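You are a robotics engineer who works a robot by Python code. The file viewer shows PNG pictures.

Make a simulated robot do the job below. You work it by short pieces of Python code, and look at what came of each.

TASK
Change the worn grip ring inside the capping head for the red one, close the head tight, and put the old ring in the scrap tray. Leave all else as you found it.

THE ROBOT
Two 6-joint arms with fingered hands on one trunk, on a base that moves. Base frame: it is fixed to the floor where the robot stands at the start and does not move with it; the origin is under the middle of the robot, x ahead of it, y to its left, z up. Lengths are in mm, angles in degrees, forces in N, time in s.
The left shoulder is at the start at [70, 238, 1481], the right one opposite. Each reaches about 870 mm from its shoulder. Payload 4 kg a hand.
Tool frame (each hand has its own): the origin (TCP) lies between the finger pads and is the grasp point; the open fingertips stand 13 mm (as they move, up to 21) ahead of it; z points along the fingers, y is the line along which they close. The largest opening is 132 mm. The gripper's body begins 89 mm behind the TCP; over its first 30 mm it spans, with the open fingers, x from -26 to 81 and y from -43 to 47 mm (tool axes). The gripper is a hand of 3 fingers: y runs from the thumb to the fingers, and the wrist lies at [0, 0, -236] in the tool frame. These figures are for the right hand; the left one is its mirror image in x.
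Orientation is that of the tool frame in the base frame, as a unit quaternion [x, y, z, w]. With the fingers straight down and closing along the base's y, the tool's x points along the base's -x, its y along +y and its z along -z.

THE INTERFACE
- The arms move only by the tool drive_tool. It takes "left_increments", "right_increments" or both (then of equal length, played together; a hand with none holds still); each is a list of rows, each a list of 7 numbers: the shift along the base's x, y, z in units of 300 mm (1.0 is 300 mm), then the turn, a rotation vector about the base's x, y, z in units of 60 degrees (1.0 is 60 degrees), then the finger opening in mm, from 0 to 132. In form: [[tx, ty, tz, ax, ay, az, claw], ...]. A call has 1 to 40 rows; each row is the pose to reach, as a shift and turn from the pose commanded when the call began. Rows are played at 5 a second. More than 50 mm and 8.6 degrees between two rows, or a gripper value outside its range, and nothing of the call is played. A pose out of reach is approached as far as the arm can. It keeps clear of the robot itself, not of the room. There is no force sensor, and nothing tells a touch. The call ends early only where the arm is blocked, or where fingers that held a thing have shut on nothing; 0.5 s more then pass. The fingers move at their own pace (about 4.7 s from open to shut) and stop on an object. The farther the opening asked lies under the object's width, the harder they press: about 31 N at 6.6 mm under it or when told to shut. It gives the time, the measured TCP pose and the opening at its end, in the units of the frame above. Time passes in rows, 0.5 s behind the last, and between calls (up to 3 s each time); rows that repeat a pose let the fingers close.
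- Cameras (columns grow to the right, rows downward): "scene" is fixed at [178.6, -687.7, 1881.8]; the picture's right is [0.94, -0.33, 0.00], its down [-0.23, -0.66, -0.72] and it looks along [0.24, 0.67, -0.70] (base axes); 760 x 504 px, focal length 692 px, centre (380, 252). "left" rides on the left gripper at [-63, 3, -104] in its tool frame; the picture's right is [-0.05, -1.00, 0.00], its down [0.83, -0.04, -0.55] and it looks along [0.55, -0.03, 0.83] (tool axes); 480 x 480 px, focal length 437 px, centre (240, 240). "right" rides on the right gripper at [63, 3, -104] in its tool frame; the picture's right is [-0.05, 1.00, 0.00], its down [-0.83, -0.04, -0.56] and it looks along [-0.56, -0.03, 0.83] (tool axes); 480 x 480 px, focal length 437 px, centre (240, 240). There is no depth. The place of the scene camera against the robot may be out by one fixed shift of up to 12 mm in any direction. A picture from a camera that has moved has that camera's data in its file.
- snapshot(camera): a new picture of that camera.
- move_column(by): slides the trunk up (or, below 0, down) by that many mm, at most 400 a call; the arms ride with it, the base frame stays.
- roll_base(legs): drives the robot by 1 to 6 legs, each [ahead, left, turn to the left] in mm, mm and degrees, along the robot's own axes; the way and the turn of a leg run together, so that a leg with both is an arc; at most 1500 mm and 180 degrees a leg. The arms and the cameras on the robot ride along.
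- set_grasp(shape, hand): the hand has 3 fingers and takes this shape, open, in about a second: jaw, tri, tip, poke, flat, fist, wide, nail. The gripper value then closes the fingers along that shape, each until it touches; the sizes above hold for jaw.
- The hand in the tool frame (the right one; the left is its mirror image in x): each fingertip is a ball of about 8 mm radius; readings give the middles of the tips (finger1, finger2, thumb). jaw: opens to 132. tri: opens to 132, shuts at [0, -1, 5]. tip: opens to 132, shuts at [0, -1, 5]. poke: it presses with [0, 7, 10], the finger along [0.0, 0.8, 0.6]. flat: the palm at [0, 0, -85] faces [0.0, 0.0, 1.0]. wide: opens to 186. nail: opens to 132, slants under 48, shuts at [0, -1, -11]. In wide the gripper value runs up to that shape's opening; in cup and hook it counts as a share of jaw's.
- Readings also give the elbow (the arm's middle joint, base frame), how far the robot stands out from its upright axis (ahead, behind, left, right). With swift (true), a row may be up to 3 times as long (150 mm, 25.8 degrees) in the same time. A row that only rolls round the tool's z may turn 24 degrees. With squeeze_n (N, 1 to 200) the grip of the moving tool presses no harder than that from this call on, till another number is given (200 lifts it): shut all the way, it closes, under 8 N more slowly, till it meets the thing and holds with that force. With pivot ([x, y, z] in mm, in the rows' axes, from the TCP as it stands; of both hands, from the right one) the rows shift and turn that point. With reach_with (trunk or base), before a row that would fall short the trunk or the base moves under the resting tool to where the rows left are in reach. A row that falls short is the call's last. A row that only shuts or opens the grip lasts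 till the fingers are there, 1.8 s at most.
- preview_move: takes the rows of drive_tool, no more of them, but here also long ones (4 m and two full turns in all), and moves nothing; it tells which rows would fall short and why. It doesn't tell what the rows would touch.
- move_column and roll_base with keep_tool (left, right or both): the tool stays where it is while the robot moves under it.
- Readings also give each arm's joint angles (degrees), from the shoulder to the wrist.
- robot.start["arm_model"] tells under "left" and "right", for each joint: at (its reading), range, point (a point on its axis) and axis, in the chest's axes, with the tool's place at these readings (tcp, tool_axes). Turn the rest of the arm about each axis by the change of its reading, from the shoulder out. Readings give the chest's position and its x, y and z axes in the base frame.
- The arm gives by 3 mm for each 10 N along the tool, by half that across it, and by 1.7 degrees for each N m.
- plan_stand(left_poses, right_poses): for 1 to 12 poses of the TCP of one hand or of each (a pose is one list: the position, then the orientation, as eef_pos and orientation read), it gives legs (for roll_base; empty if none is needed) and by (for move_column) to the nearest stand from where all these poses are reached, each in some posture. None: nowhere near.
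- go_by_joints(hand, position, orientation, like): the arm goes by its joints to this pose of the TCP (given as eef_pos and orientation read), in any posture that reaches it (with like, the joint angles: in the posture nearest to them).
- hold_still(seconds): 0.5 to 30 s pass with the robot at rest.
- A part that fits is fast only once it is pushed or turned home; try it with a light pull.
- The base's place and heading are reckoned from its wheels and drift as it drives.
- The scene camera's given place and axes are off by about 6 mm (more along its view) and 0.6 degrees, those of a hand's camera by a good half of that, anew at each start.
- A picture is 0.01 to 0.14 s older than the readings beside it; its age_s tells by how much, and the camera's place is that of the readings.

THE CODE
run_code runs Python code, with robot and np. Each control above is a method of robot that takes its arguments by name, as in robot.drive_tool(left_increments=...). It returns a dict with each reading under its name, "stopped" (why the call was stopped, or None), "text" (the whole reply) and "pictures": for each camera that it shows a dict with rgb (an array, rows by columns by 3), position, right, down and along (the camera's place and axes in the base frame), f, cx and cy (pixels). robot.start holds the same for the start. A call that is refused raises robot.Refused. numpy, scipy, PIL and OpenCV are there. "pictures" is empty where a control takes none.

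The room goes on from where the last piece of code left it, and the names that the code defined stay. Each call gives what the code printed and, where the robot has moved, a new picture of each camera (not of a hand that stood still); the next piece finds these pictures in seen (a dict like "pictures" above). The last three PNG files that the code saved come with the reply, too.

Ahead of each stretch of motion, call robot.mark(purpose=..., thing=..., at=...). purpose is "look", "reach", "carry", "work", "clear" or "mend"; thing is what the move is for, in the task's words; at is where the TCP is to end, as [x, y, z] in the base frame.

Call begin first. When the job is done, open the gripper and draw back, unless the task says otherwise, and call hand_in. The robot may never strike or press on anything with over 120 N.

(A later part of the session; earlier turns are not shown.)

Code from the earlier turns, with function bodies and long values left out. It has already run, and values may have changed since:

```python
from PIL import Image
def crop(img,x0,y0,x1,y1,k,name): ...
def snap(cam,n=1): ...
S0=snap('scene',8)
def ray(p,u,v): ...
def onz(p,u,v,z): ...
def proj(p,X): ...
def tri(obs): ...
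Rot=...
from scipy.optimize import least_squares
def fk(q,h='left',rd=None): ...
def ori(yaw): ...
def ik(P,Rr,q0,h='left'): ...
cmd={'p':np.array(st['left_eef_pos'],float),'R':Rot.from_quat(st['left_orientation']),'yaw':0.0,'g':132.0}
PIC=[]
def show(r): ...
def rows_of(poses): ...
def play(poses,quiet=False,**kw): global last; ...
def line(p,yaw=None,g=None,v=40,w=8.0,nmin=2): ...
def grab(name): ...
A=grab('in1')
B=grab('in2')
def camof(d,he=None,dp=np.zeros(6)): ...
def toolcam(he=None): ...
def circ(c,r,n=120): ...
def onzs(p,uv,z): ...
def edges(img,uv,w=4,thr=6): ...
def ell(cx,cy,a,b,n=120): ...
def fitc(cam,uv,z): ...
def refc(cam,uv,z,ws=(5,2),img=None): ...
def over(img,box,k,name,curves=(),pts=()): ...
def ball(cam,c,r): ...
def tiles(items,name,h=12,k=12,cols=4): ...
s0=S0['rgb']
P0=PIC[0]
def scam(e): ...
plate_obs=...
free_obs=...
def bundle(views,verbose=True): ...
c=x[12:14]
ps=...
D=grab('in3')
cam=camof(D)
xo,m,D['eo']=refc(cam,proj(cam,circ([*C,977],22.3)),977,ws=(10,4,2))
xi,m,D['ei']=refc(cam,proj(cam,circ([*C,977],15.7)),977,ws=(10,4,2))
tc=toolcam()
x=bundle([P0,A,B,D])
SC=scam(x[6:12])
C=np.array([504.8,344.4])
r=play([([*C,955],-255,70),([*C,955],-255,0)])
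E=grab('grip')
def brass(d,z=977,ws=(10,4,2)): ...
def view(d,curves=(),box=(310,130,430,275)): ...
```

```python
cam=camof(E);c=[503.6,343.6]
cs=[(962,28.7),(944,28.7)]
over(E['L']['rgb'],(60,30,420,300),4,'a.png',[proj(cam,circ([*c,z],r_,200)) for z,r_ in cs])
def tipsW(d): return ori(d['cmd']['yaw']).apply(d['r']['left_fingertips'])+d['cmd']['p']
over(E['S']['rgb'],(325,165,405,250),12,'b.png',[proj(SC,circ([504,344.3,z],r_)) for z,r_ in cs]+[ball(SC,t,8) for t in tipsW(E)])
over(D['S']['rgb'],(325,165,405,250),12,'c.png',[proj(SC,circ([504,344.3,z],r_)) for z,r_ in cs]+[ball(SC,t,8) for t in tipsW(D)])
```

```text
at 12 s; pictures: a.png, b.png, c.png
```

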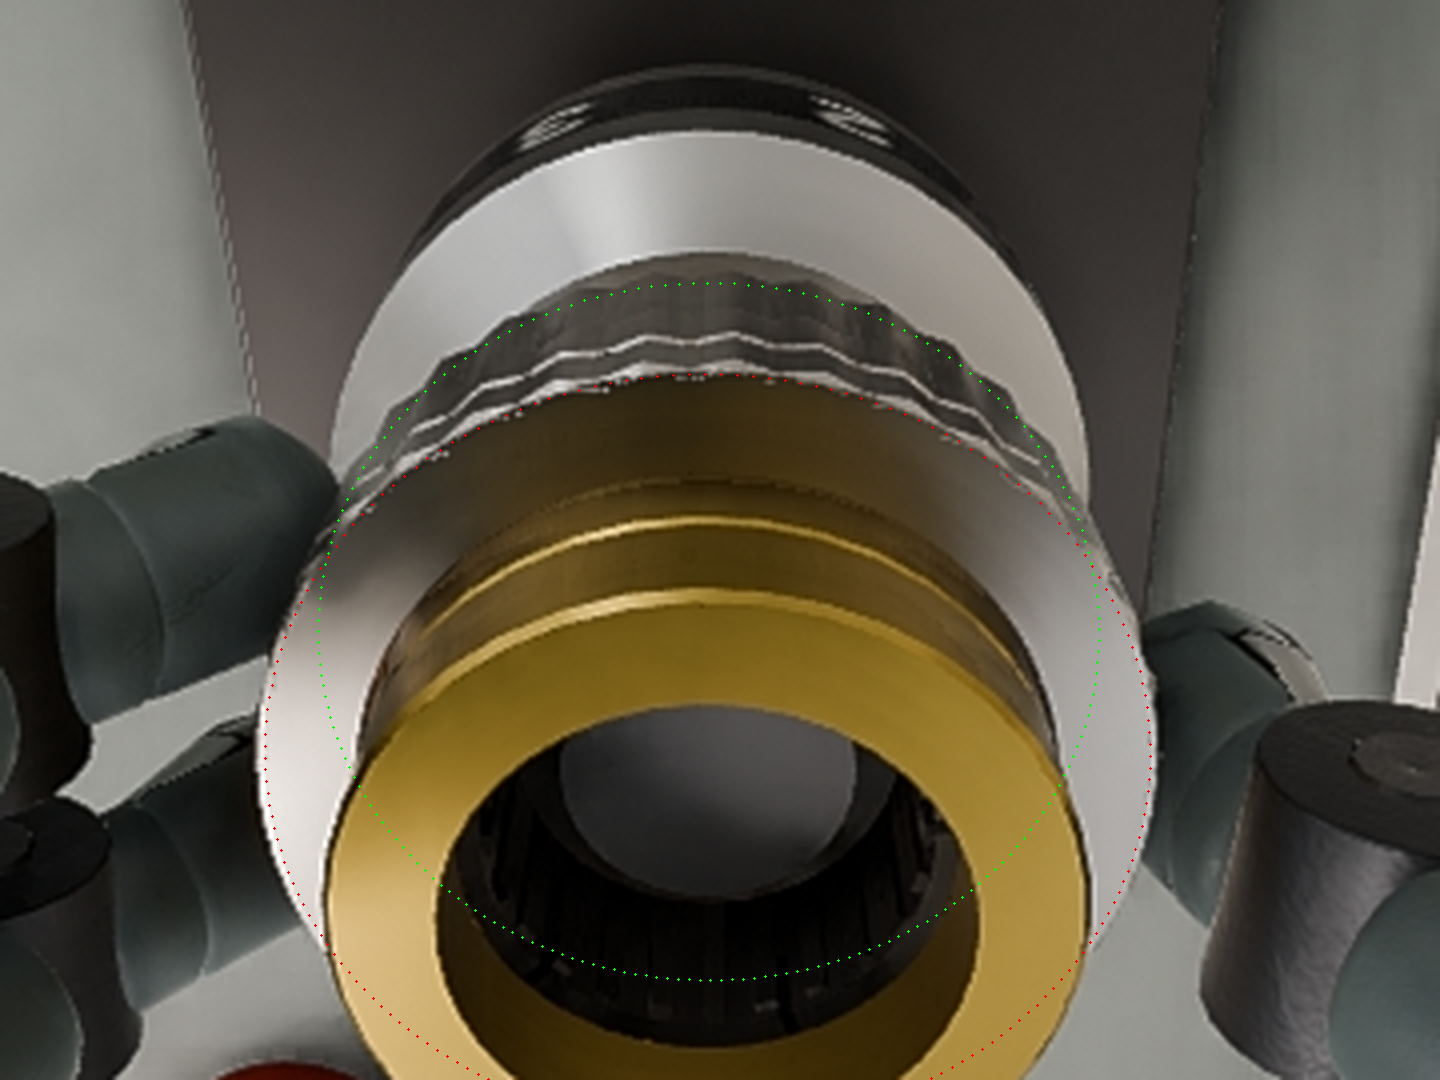

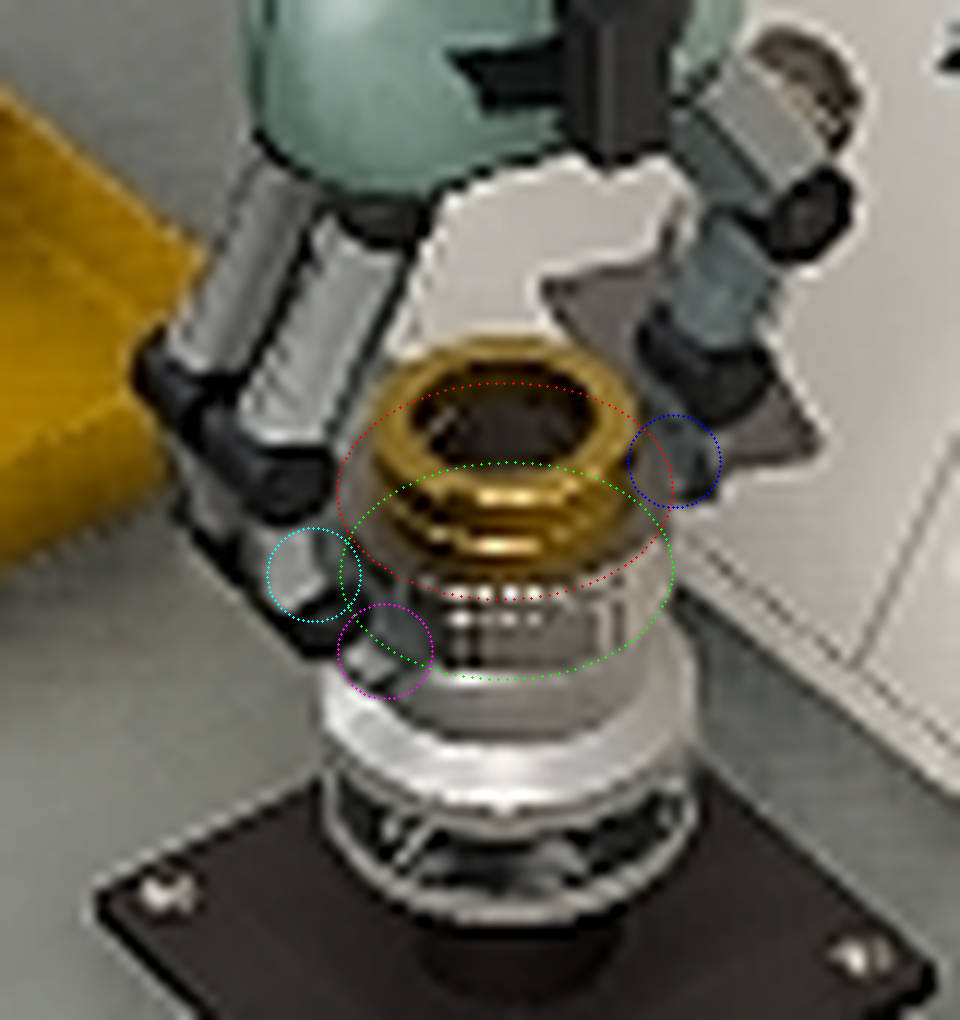

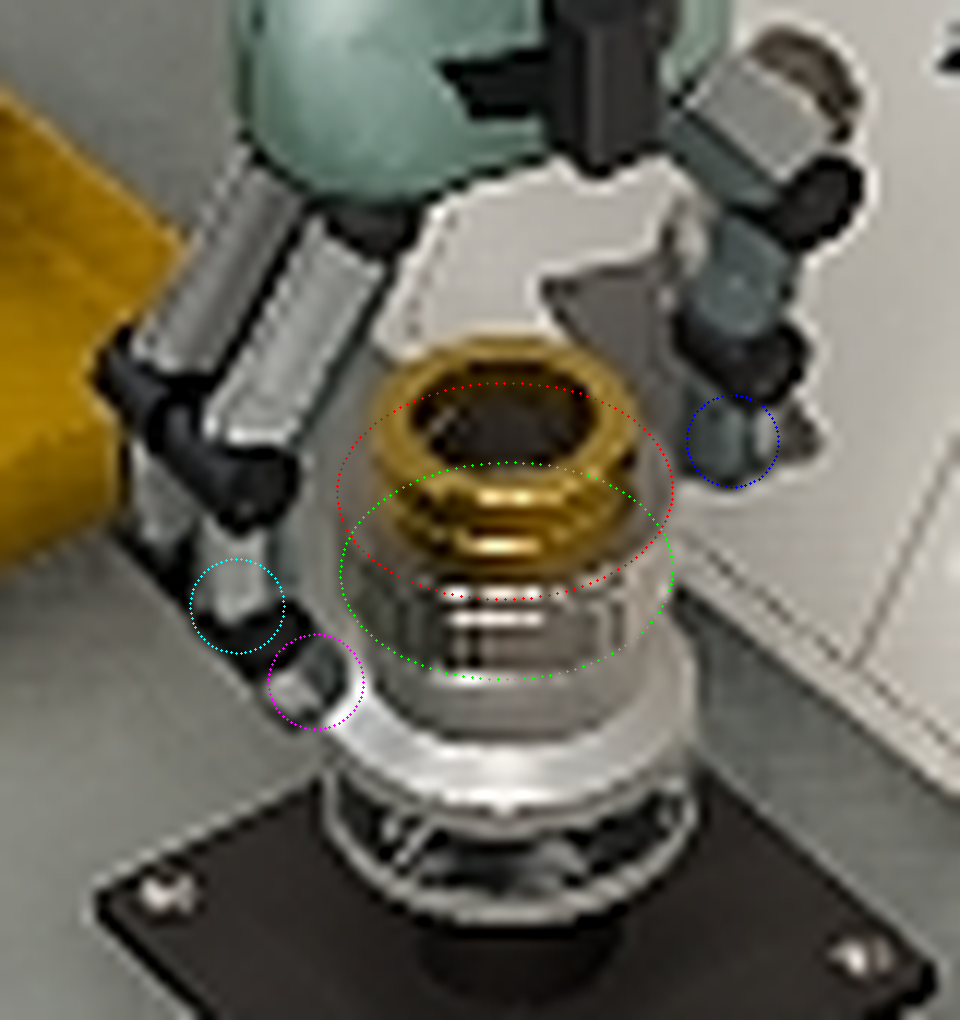

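```python
C=np.array([504.2,344.1])
robot.mark(purpose='work',thing="capping head's nut",at=[*C,955.5])
ps=[([504.5,344.25,955.1],-251,0),([*C,955.3],-243,0),([*C,955.5],-235,0)]+[([*C,955.5],y,0) for y in (-223,-208,-190,-172,-156,-145)]
r=play(ps); G=grab('u1');brass(G)
view(G,[proj(cam,circ([*c,z],r_,200)) for z,r_ in cs])
```

```text
t 14.6 stopped None pos [502.1, 344.8, 955.3] cmd [504.2 344.1 955.5] yaw -145.0 oerr [-0.11 -0.03  0.17] w 51.1
   tips [[-11.8, 32.5, 5.3], [12.4, 33.4, 4.7], [-0.1, -34.1, 3.1]] q [15.9, 15.1, 0.0, 79.5, 14.7, -95.6, -57.6] chest [2.6, 1.6, 1480.4]
brass [504.9  342.96  22.22] 0.04 117 [505.19 343.19  15.81] 0.02 120
at 15 s; pictures: scene, left, a.png, b.png
```

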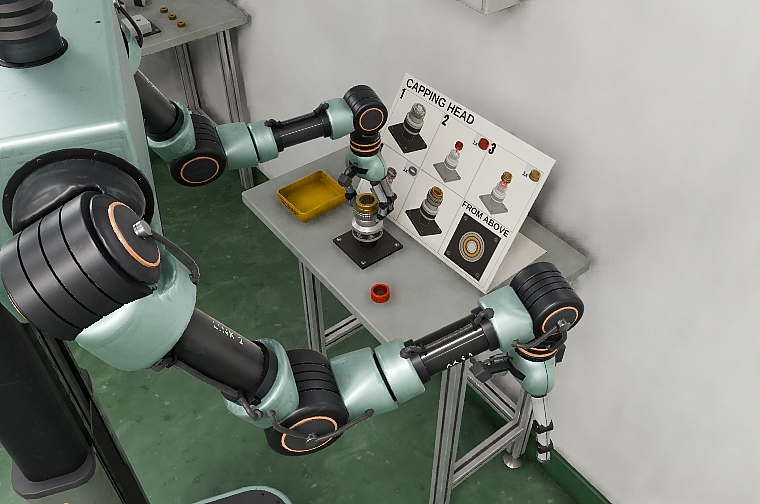

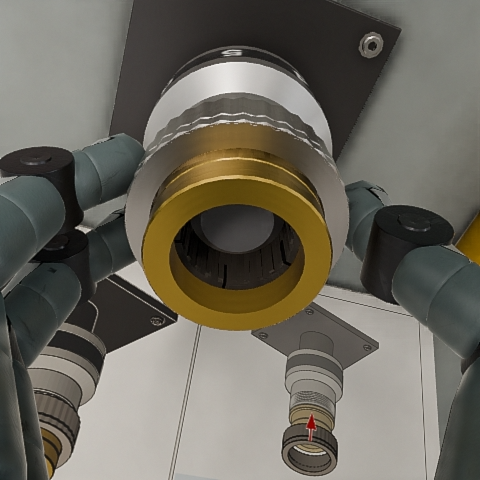

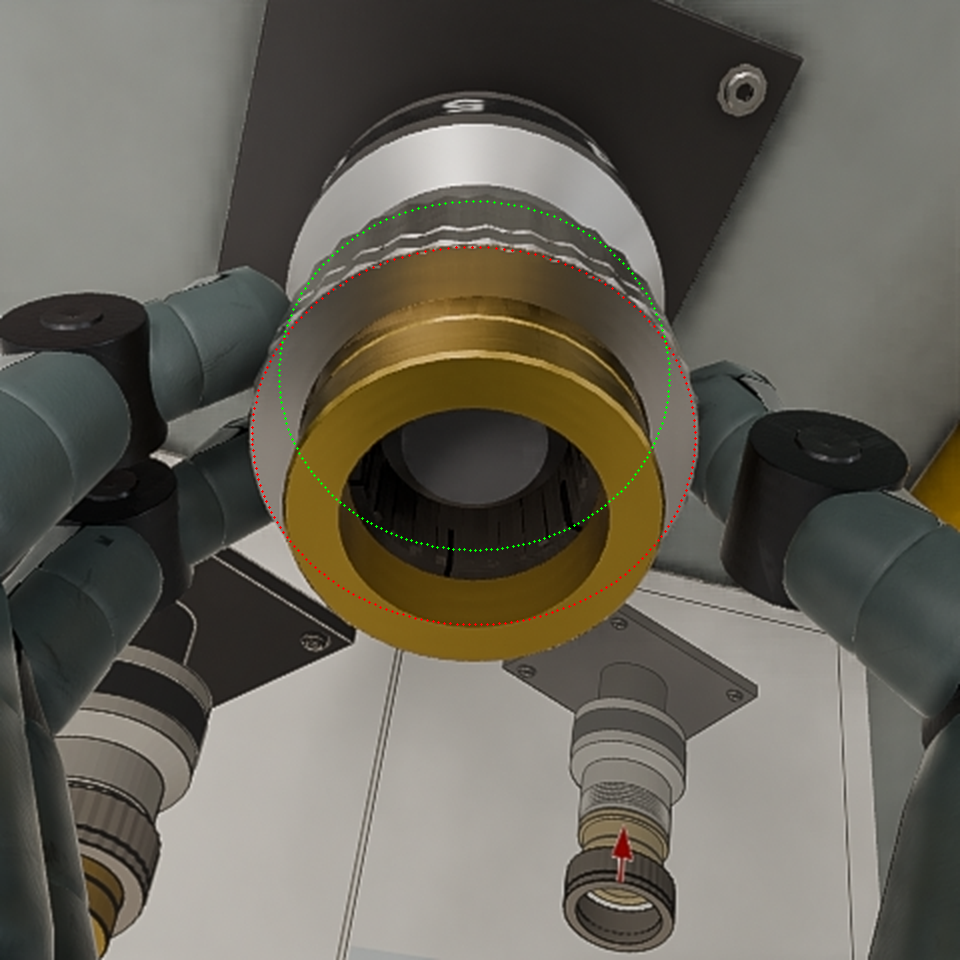

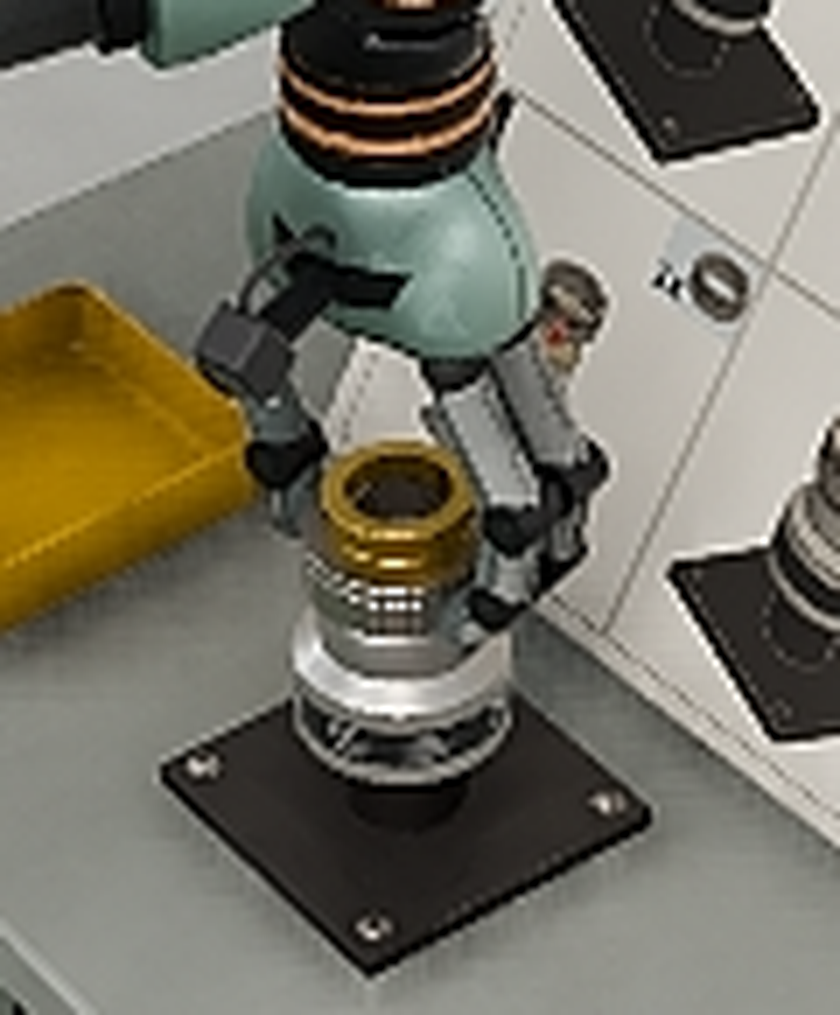

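```python
def roll(yaw,z=None,g=None,w=20):
    z=cmd['p'][2] if z is None else z
    return line([*cmd['p'][:2],z],yaw,g,w=w)
robot.mark(purpose='work',thing="capping head's nut",at=[*C,958])
try:
    r=play(roll(80,958)); G2=grab('u2');brass(G2)
    view(G2,[proj(cam,circ([*c,z],r_,200)) for z,r_ in cs])
    def stack(ds,box,k,name):
        x0,y0,x1,y1=box
        im=np.concatenate([d['L']['rgb'][y0:y1,x0:x1] for d in ds],0)
        Image.fromarray(im).resize((im.shape[1]*k,im.shape[0]*k),Image.LANCZOS).save(name)
    stack([E,G,G2],(120,90,360,190),4,'c.png')
except robot.Refused as e: print(e)
```

```text
t 17.7 stopped None pos [503.2, 344.7, 957.7] cmd [504.2 344.1 958. ] yaw 80.0 oerr [ 0.12  0.4  -0.14] w 50.8
   tips [[-11.8, 32.5, 5.3], [12.4, 33.4, 4.7], [-0.1, -34.1, 3.1]] q [16.1, 15.1, 0.0, 79.6, 14.4, -96.2, 167.1] chest [6.2, 1.2, 1481.7]
brass [502.8  343.6   22.46] 0.07 106 [502.75 343.24  15.95] 0.02 120
at 18 s; pictures: scene, left, a.png, b.png, c.png
```

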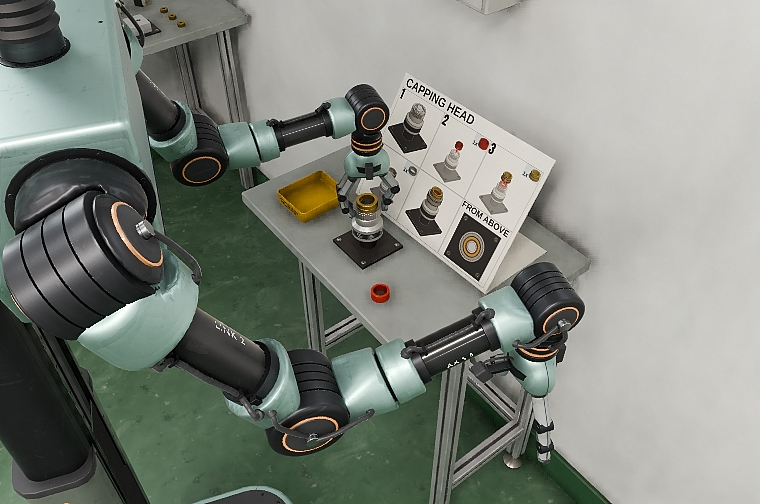

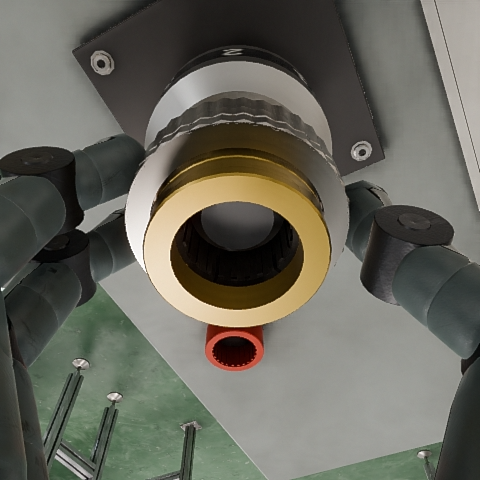

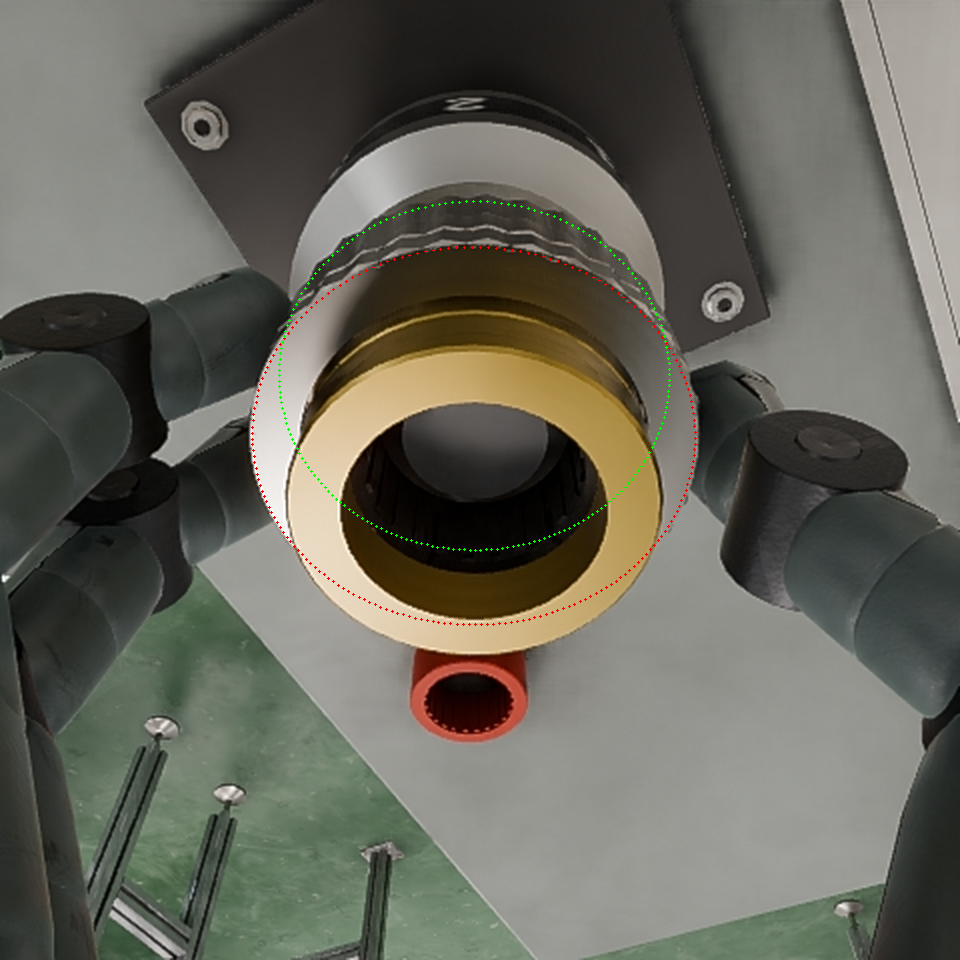

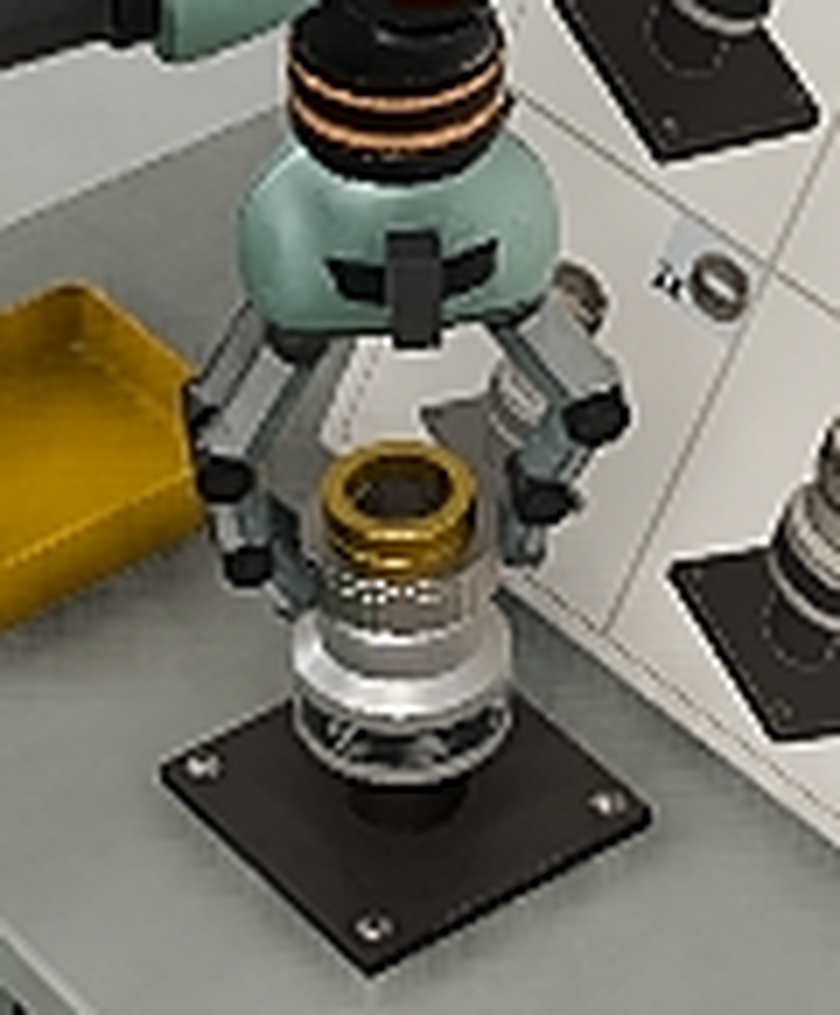

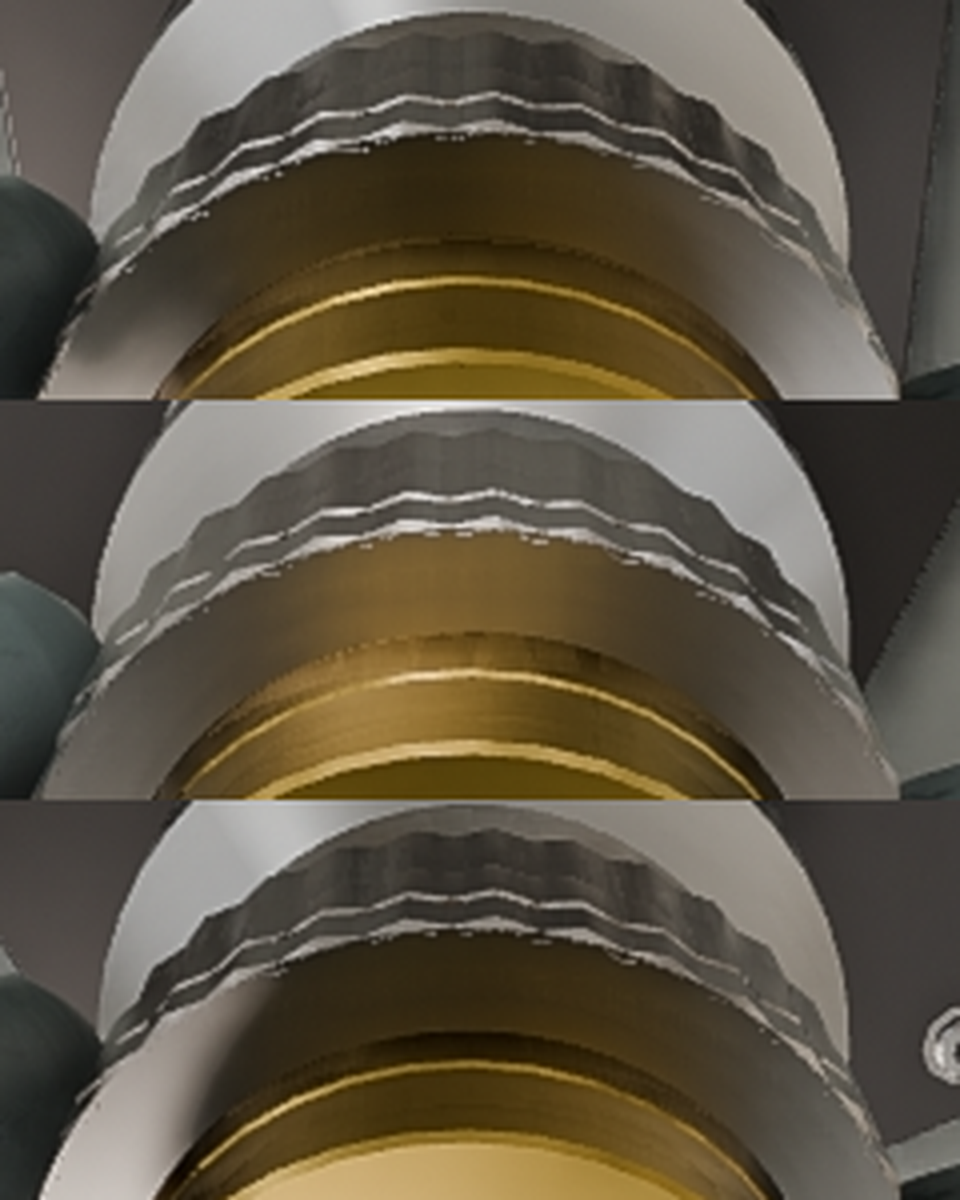

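```python
def rel(d,key='ei',R=15.81):
    # circle of known radius, in a frame at the TCP with base axes
    dd=dict(d);dd['cmd']=dict(d['cmd'],p=np.zeros(3));cam=camof(dd)
    x,_,_=fitc(cam,d[key],0);h=cam['position'][2];z=h-h*R/x[2]
    x,_,_=fitc(cam,d[key],z);return np.array([x[0],x[1],z])
robot.mark(purpose='work',thing="capping head's nut",at=[*C,961])
r=play([([*C,959.5],80,0),([*C,961],80,0)]); G3=grab('u3');brass(G3)
for d in (A,B,D,E,G,G2,G3): print(d['name'],rel(d),rel(d)+d['cmd']['p'])
stack([E,G2,G3],(120,90,360,190),4,'c.png')
```

```text
t 18.3 stopped None pos [503.1, 344.8, 957.9] cmd [504.2 344.1 961. ] yaw 80.0 oerr [-0.31  0.19  0.02] w 50.8
   tips [[-11.8, 32.5, 5.3], [12.4, 33.4, 4.7], [0.0, -35.3, 3.4]] q [15.8, 15.3, 0.0, 80.0, 14.9, -96.1, 167.3] chest [7.2, 2.0, 1481.1]
brass [503.27 346.79  21.86] 0.11 70 [502.56 341.2   16.43] 0.03 120
in1 [ 42.68 -20.93 -82.17] [504.68 344.07 975.83]
in2 [-10.32   2.14 -26.03] [503.68 344.14 976.97]
in3 [ 1.06 -0.77 22.72] [504.86 343.83 976.72]
grip [-1.17 -0.86 22.02] [503.63 343.54 977.02]
u1 [ 1.   -0.9  21.48] [505.2  343.2  976.98]
u2 [-1.38 -0.34 19.72] [502.82 343.76 977.72]
u3 [-1.33 -0.51 19.31] [502.87 343.59 980.31]
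at 18 s; pictures: scene, c.png
```

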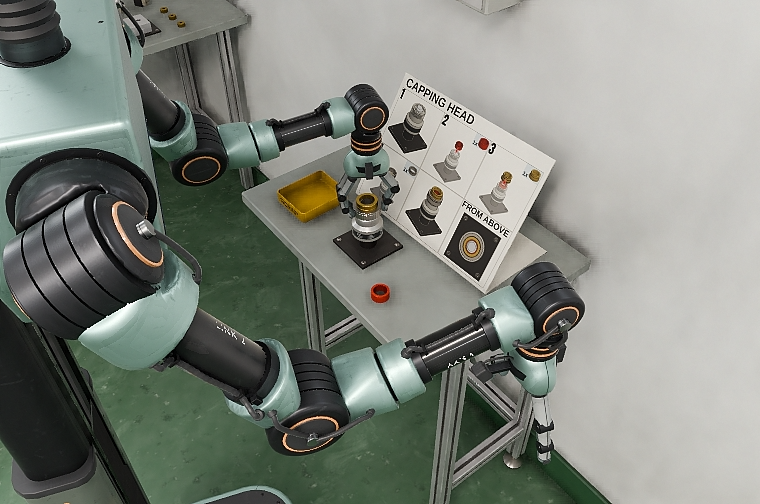

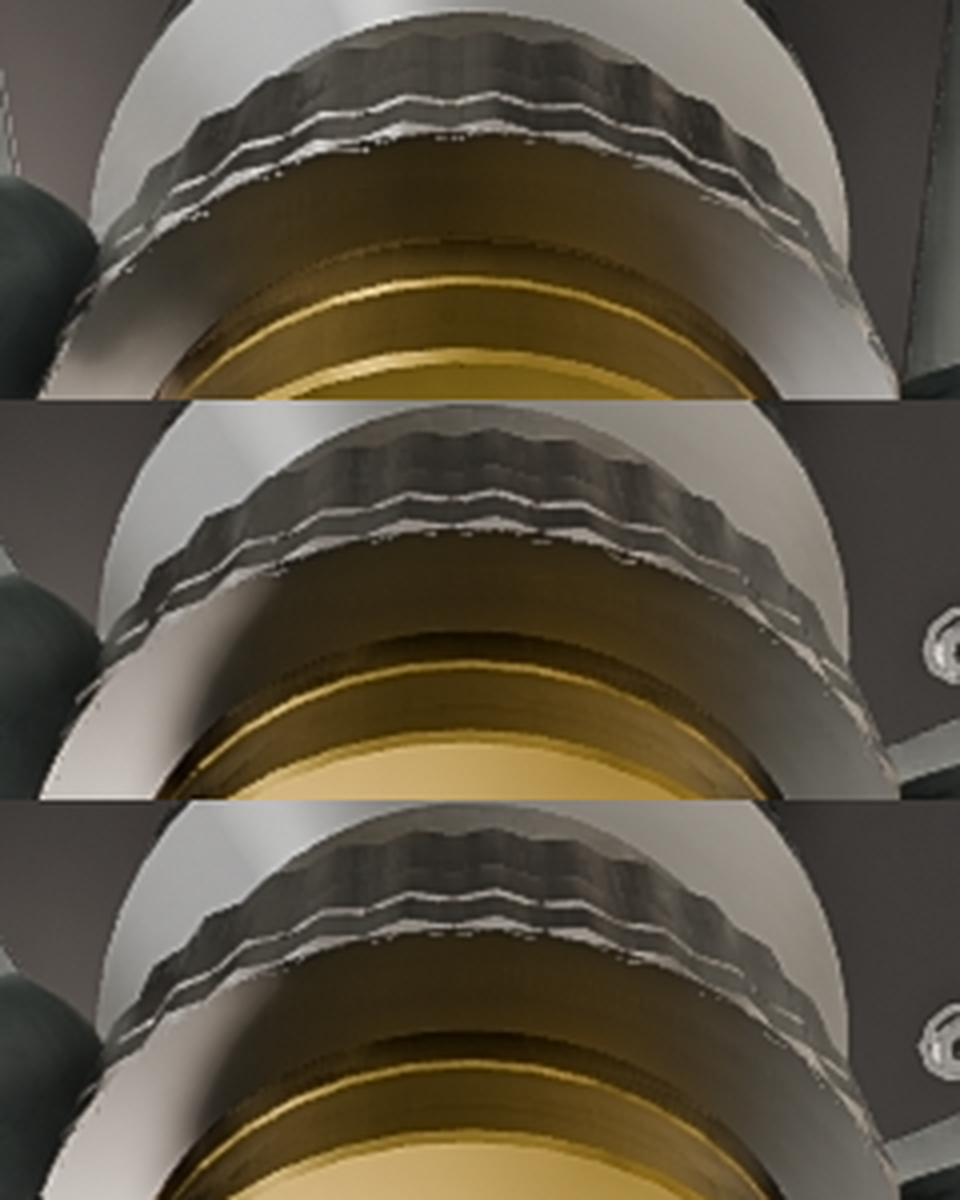

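```python
C=np.array([504.0,343.9])
robot.mark(purpose='reach',thing="capping head's nut",at=[*C,958])
p0=dict(cmd);cmd['p']=np.array([*C,958.]);mid=roll(-255,958,68,w=22);cmd.update(p0)
r=play([([*C,958],80,0),([*C,958],80,68)]+mid+[([*C,958],-255,0)]); H1=grab('g2');brass(H1);print(rel(H1))
robot.mark(purpose='work',thing="capping head's nut",at=[*C,962.5])
r=play(roll(80,962.5,0)); H2=grab('u4');brass(H2);print(rel(H2),rel(H2)+cmd['p'])
view(H2);stack([G3,H1,H2],(120,90,360,190),4,'c.png')
```

```text
t 24.9 stopped None pos [503.2, 343.2, 958.7] cmd [504.  343.9 958. ] yaw -255.0 oerr [ 0.12  0.34 -0.3 ] w 50.7
   tips [[-11.8, 32.5, 5.3], [11.9, 32.2, 5.1], [0.0, -35.3, 3.4]] q [16.1, 15.0, 0.0, 79.7, 14.4, -96.3, -167.8] chest [5.1, 0.9, 1481.8]
brass [502.98 345.23  22.28] 0.05 117 [503.05 344.88  15.82] 0.02 120
[-0.97  1.03 19.07]
t 29.1 stopped None pos [502.4, 343.1, 960.8] cmd [504.  343.9 962.5] yaw 80.0 oerr [0.1  0.24 0.18] w 50.7
   tips [[-11.8, 32.5, 5.3], [11.9, 32.2, 5.1], [0.0, -35.3, 3.4]] q [15.8, 15.1, 0.0, 80.5, 14.4, -96.8, 167.7] chest [6.4, 0.7, 1480.0]
brass [503.53 343.91  22.82] 0.05 110 [503.5  343.55  16.19] 0.03 120
[-0.33  1.06 16.57] [503.67 344.96 979.07]
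at 29 s; pictures: scene, a.png, b.png, c.png
```

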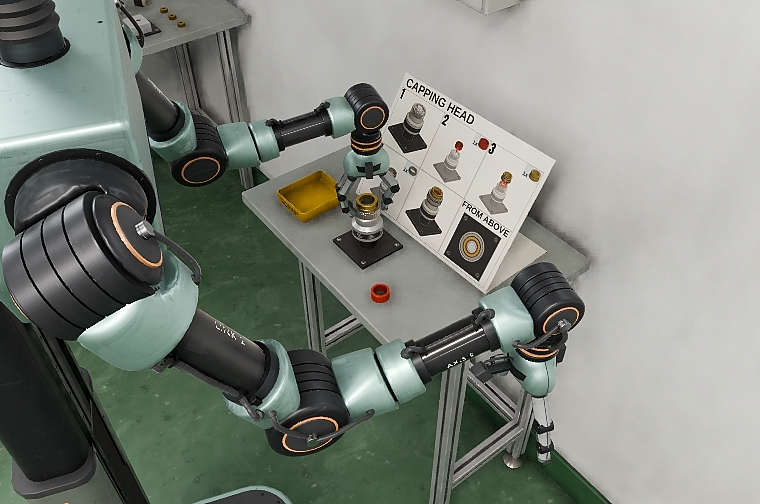

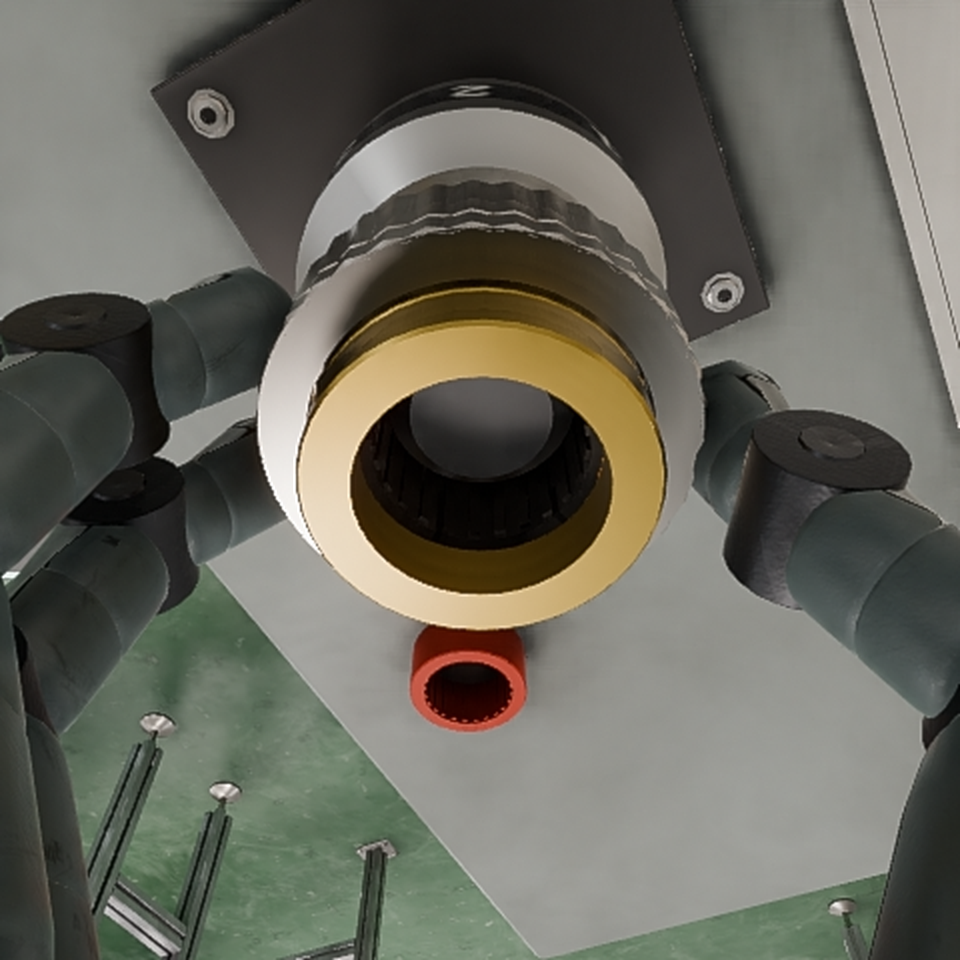

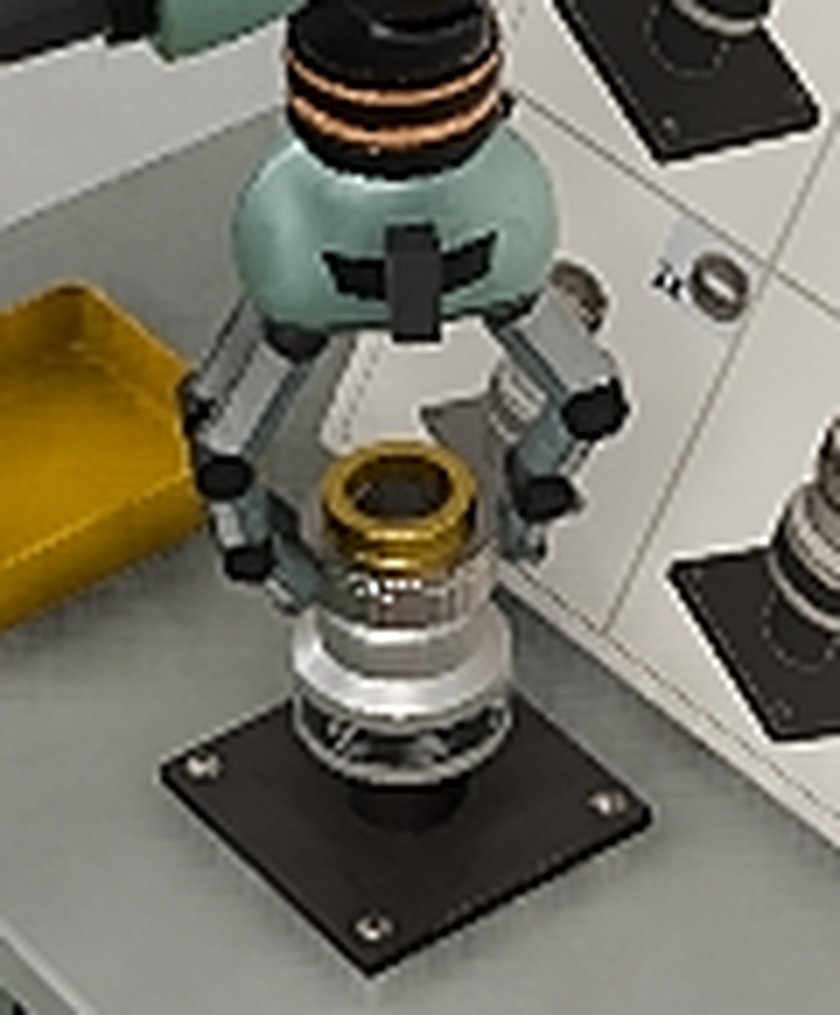

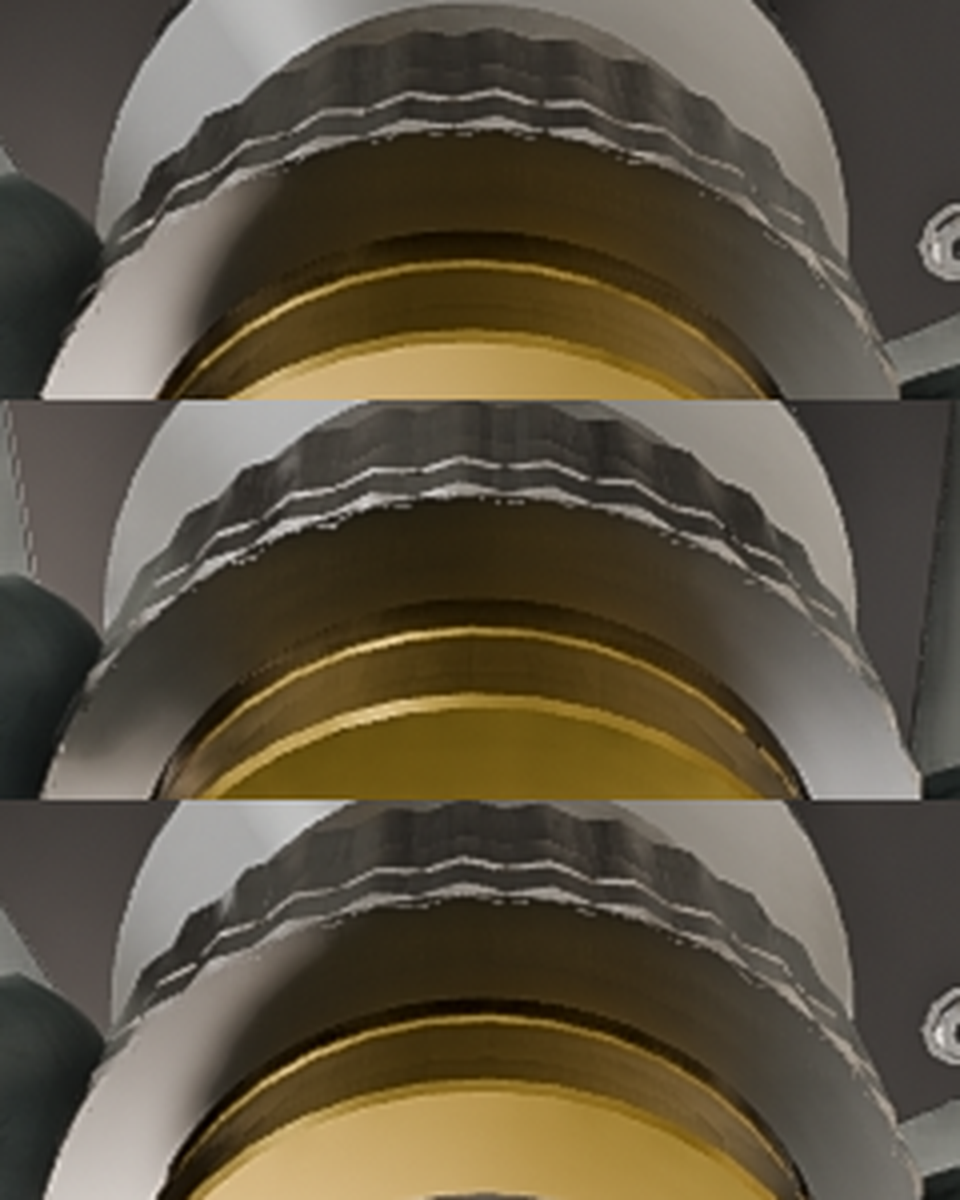

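```python
def rewind(z,y1,g=68):
    y0=cmd['yaw'];p0=dict(cmd);cmd['p']=np.array([*C,z]);mid=roll(y1,z,g,w=22);cmd.update(p0)
    return [([*C,z],y0,0),([*C,z],y0,g)]+mid+[([*C,z],y1,0)]
C=np.array([503.8,344.2])
robot.mark(purpose='reach',thing="capping head's nut",at=[*C,960])
r=play(rewind(960,-255)); H3=grab('g3');brass(H3);print(rel(H3))
robot.mark(purpose='work',thing="capping head's nut",at=[*C,964.5])
r=play(roll(80,964.5,0)); H4=grab('u5');brass(H4);print(rel(H4),rel(H4)+cmd['p'])
view(H4);stack([H2,H3,H4],(120,80,360,180),4,'c.png')
```

```text
t 35.7 stopped None pos [502.7, 343.5, 961.2] cmd [503.8 344.2 960. ] yaw -255.0 oerr [ 0.12  0.34 -0.3 ] w 51.1
   tips [[-11.8, 32.5, 5.3], [11.9, 32.2, 5.1], [0.8, -35.8, 4.0]] q [16.1, 15.1, 0.0, 80.2, 14.4, -96.8, -167.7] chest [4.1, 0.8, 1480.0]
brass [502.97 345.51  22.12] 0.05 117 [503.04 345.2   15.71] 0.02 120
[-0.63  0.63 16.43]
t 39.8 stopped None pos [501.9, 343.8, 963.1] cmd [503.8 344.2 964.5] yaw 80.0 oerr [-0.12  0.5   0.18] w 50.8
   tips [[-11.8, 32.5, 5.3], [11.9, 32.2, 5.1], [-0.2, -34.8, 3.7]] q [15.9, 15.4, 0.0, 80.8, 15.0, -97.3, 167.7] chest [6.1, 0.1, 1479.5]
brass [503.17 344.21  22.62] 0.07 102 [503.13 343.89  16.03] 0.03 120
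[-0.57  0.52 13.74] [503.23 344.72 978.24]
at 40 s; pictures: scene, a.png, b.png, c.png
```

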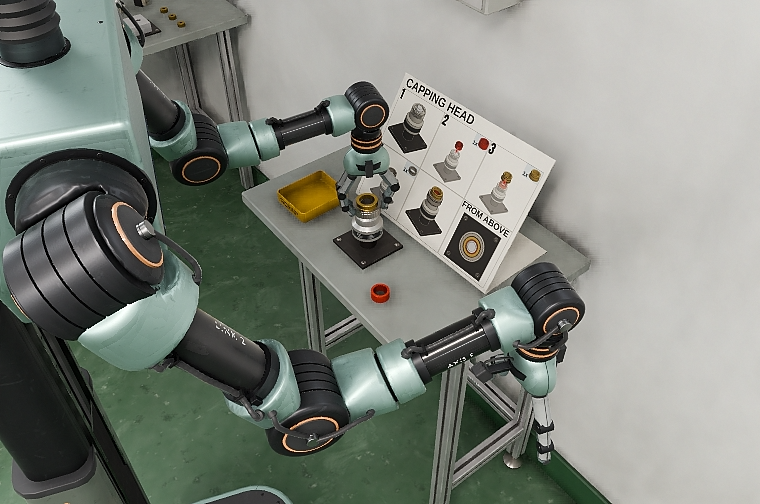

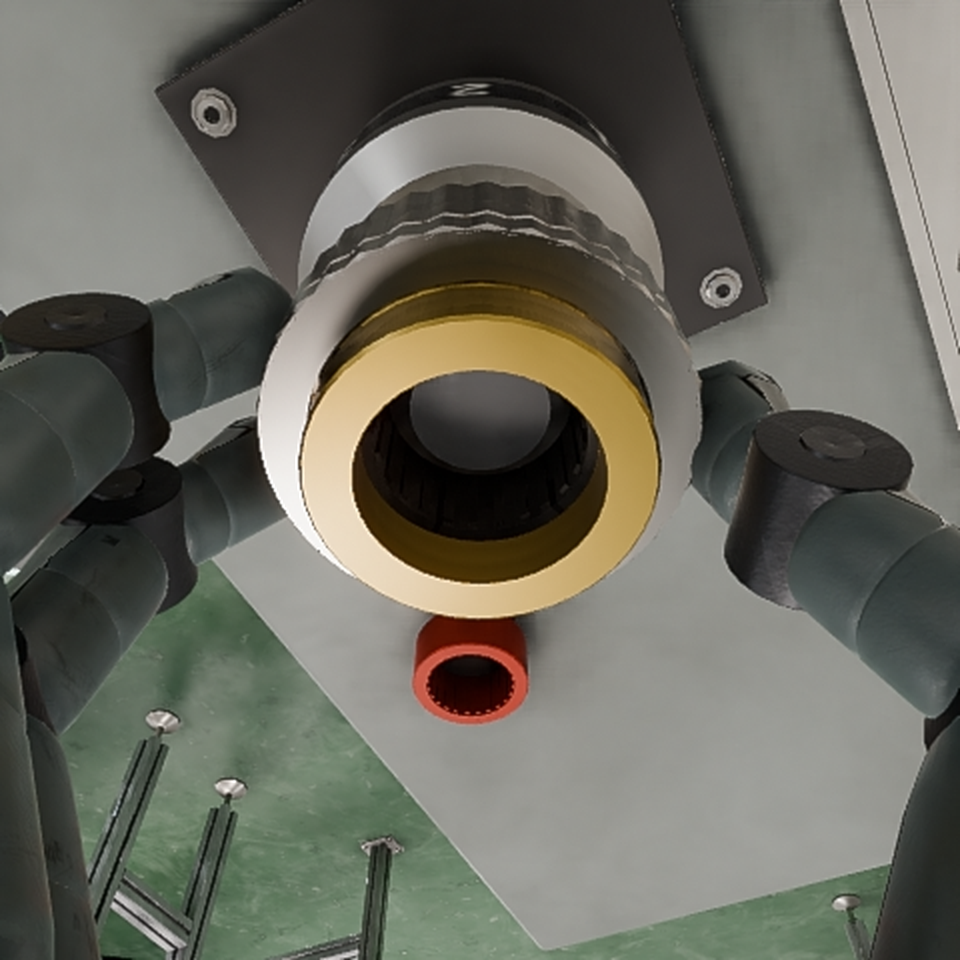

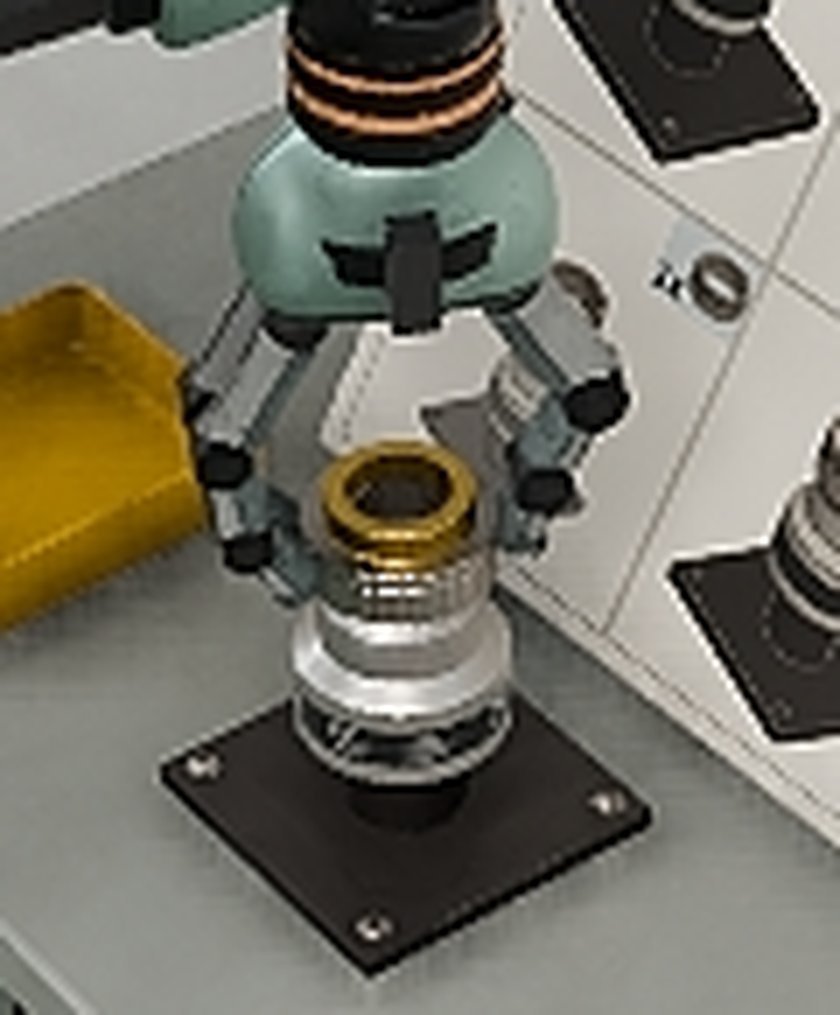

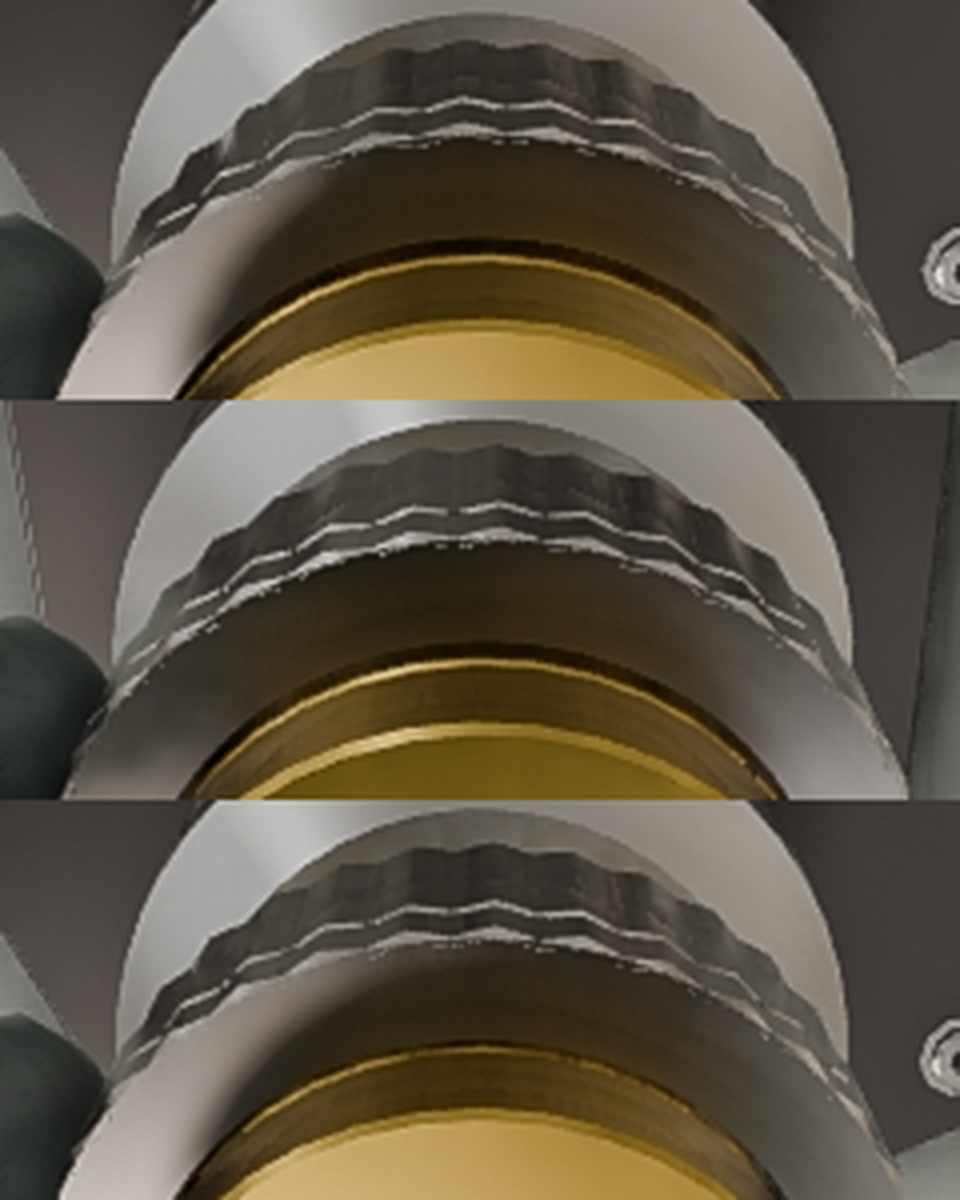

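```python
robot.mark(purpose='reach',thing="capping head's nut",at=[*C,962])
r=play(rewind(962,-255)); H5=grab('g4');brass(H5);print(rel(H5))
robot.mark(purpose='work',thing="capping head's nut",at=[*C,966])
r=play(roll(-110,966,0)); H6=grab('u6');brass(H6);print(rel(H6),rel(H6)+cmd['p'])
view(H6);stack([H4,H5,H6],(120,80,360,180),4,'c.png')
```

```text
t 46.4 stopped None pos [504.9, 344.0, 961.4] cmd [503.8 344.2 962. ] yaw -255.0 oerr [-0.22  0.46  0.11] w 51.3
   tips [[-11.5, 32.5, 5.3], [12.4, 32.9, 5.2], [-0.2, -34.8, 3.7]] q [16.0, 15.4, 0.0, 80.4, 15.1, -96.8, -167.4] chest [4.9, 1.6, 1479.8]
brass [503.07 343.98  22.29] 0.04 114 [503.17 343.65  15.81] 0.03 120
[-0.63 -0.53 15.03]
t 48.8 stopped None pos [502.2, 343.3, 967.2] cmd [503.8 344.2 966. ] yaw -110.0 oerr [-0.19 -0.13  0.05] w 51.3
   tips [[-11.5, 32.5, 5.3], [12.4, 32.9, 5.2], [-0.2, -34.8, 3.7]] q [15.9, 15.7, 0.0, 81.4, 15.5, -97.4, -22.3] chest [4.4, -0.3, 1480.4]
brass [504.54 343.7   22.22] 0.04 115 [504.68 344.03  15.79] 0.03 119
[ 0.91 -0.09 10.87] [504.71 344.11 976.87]
at 49 s; pictures: scene, left, a.png, b.png, c.png
```

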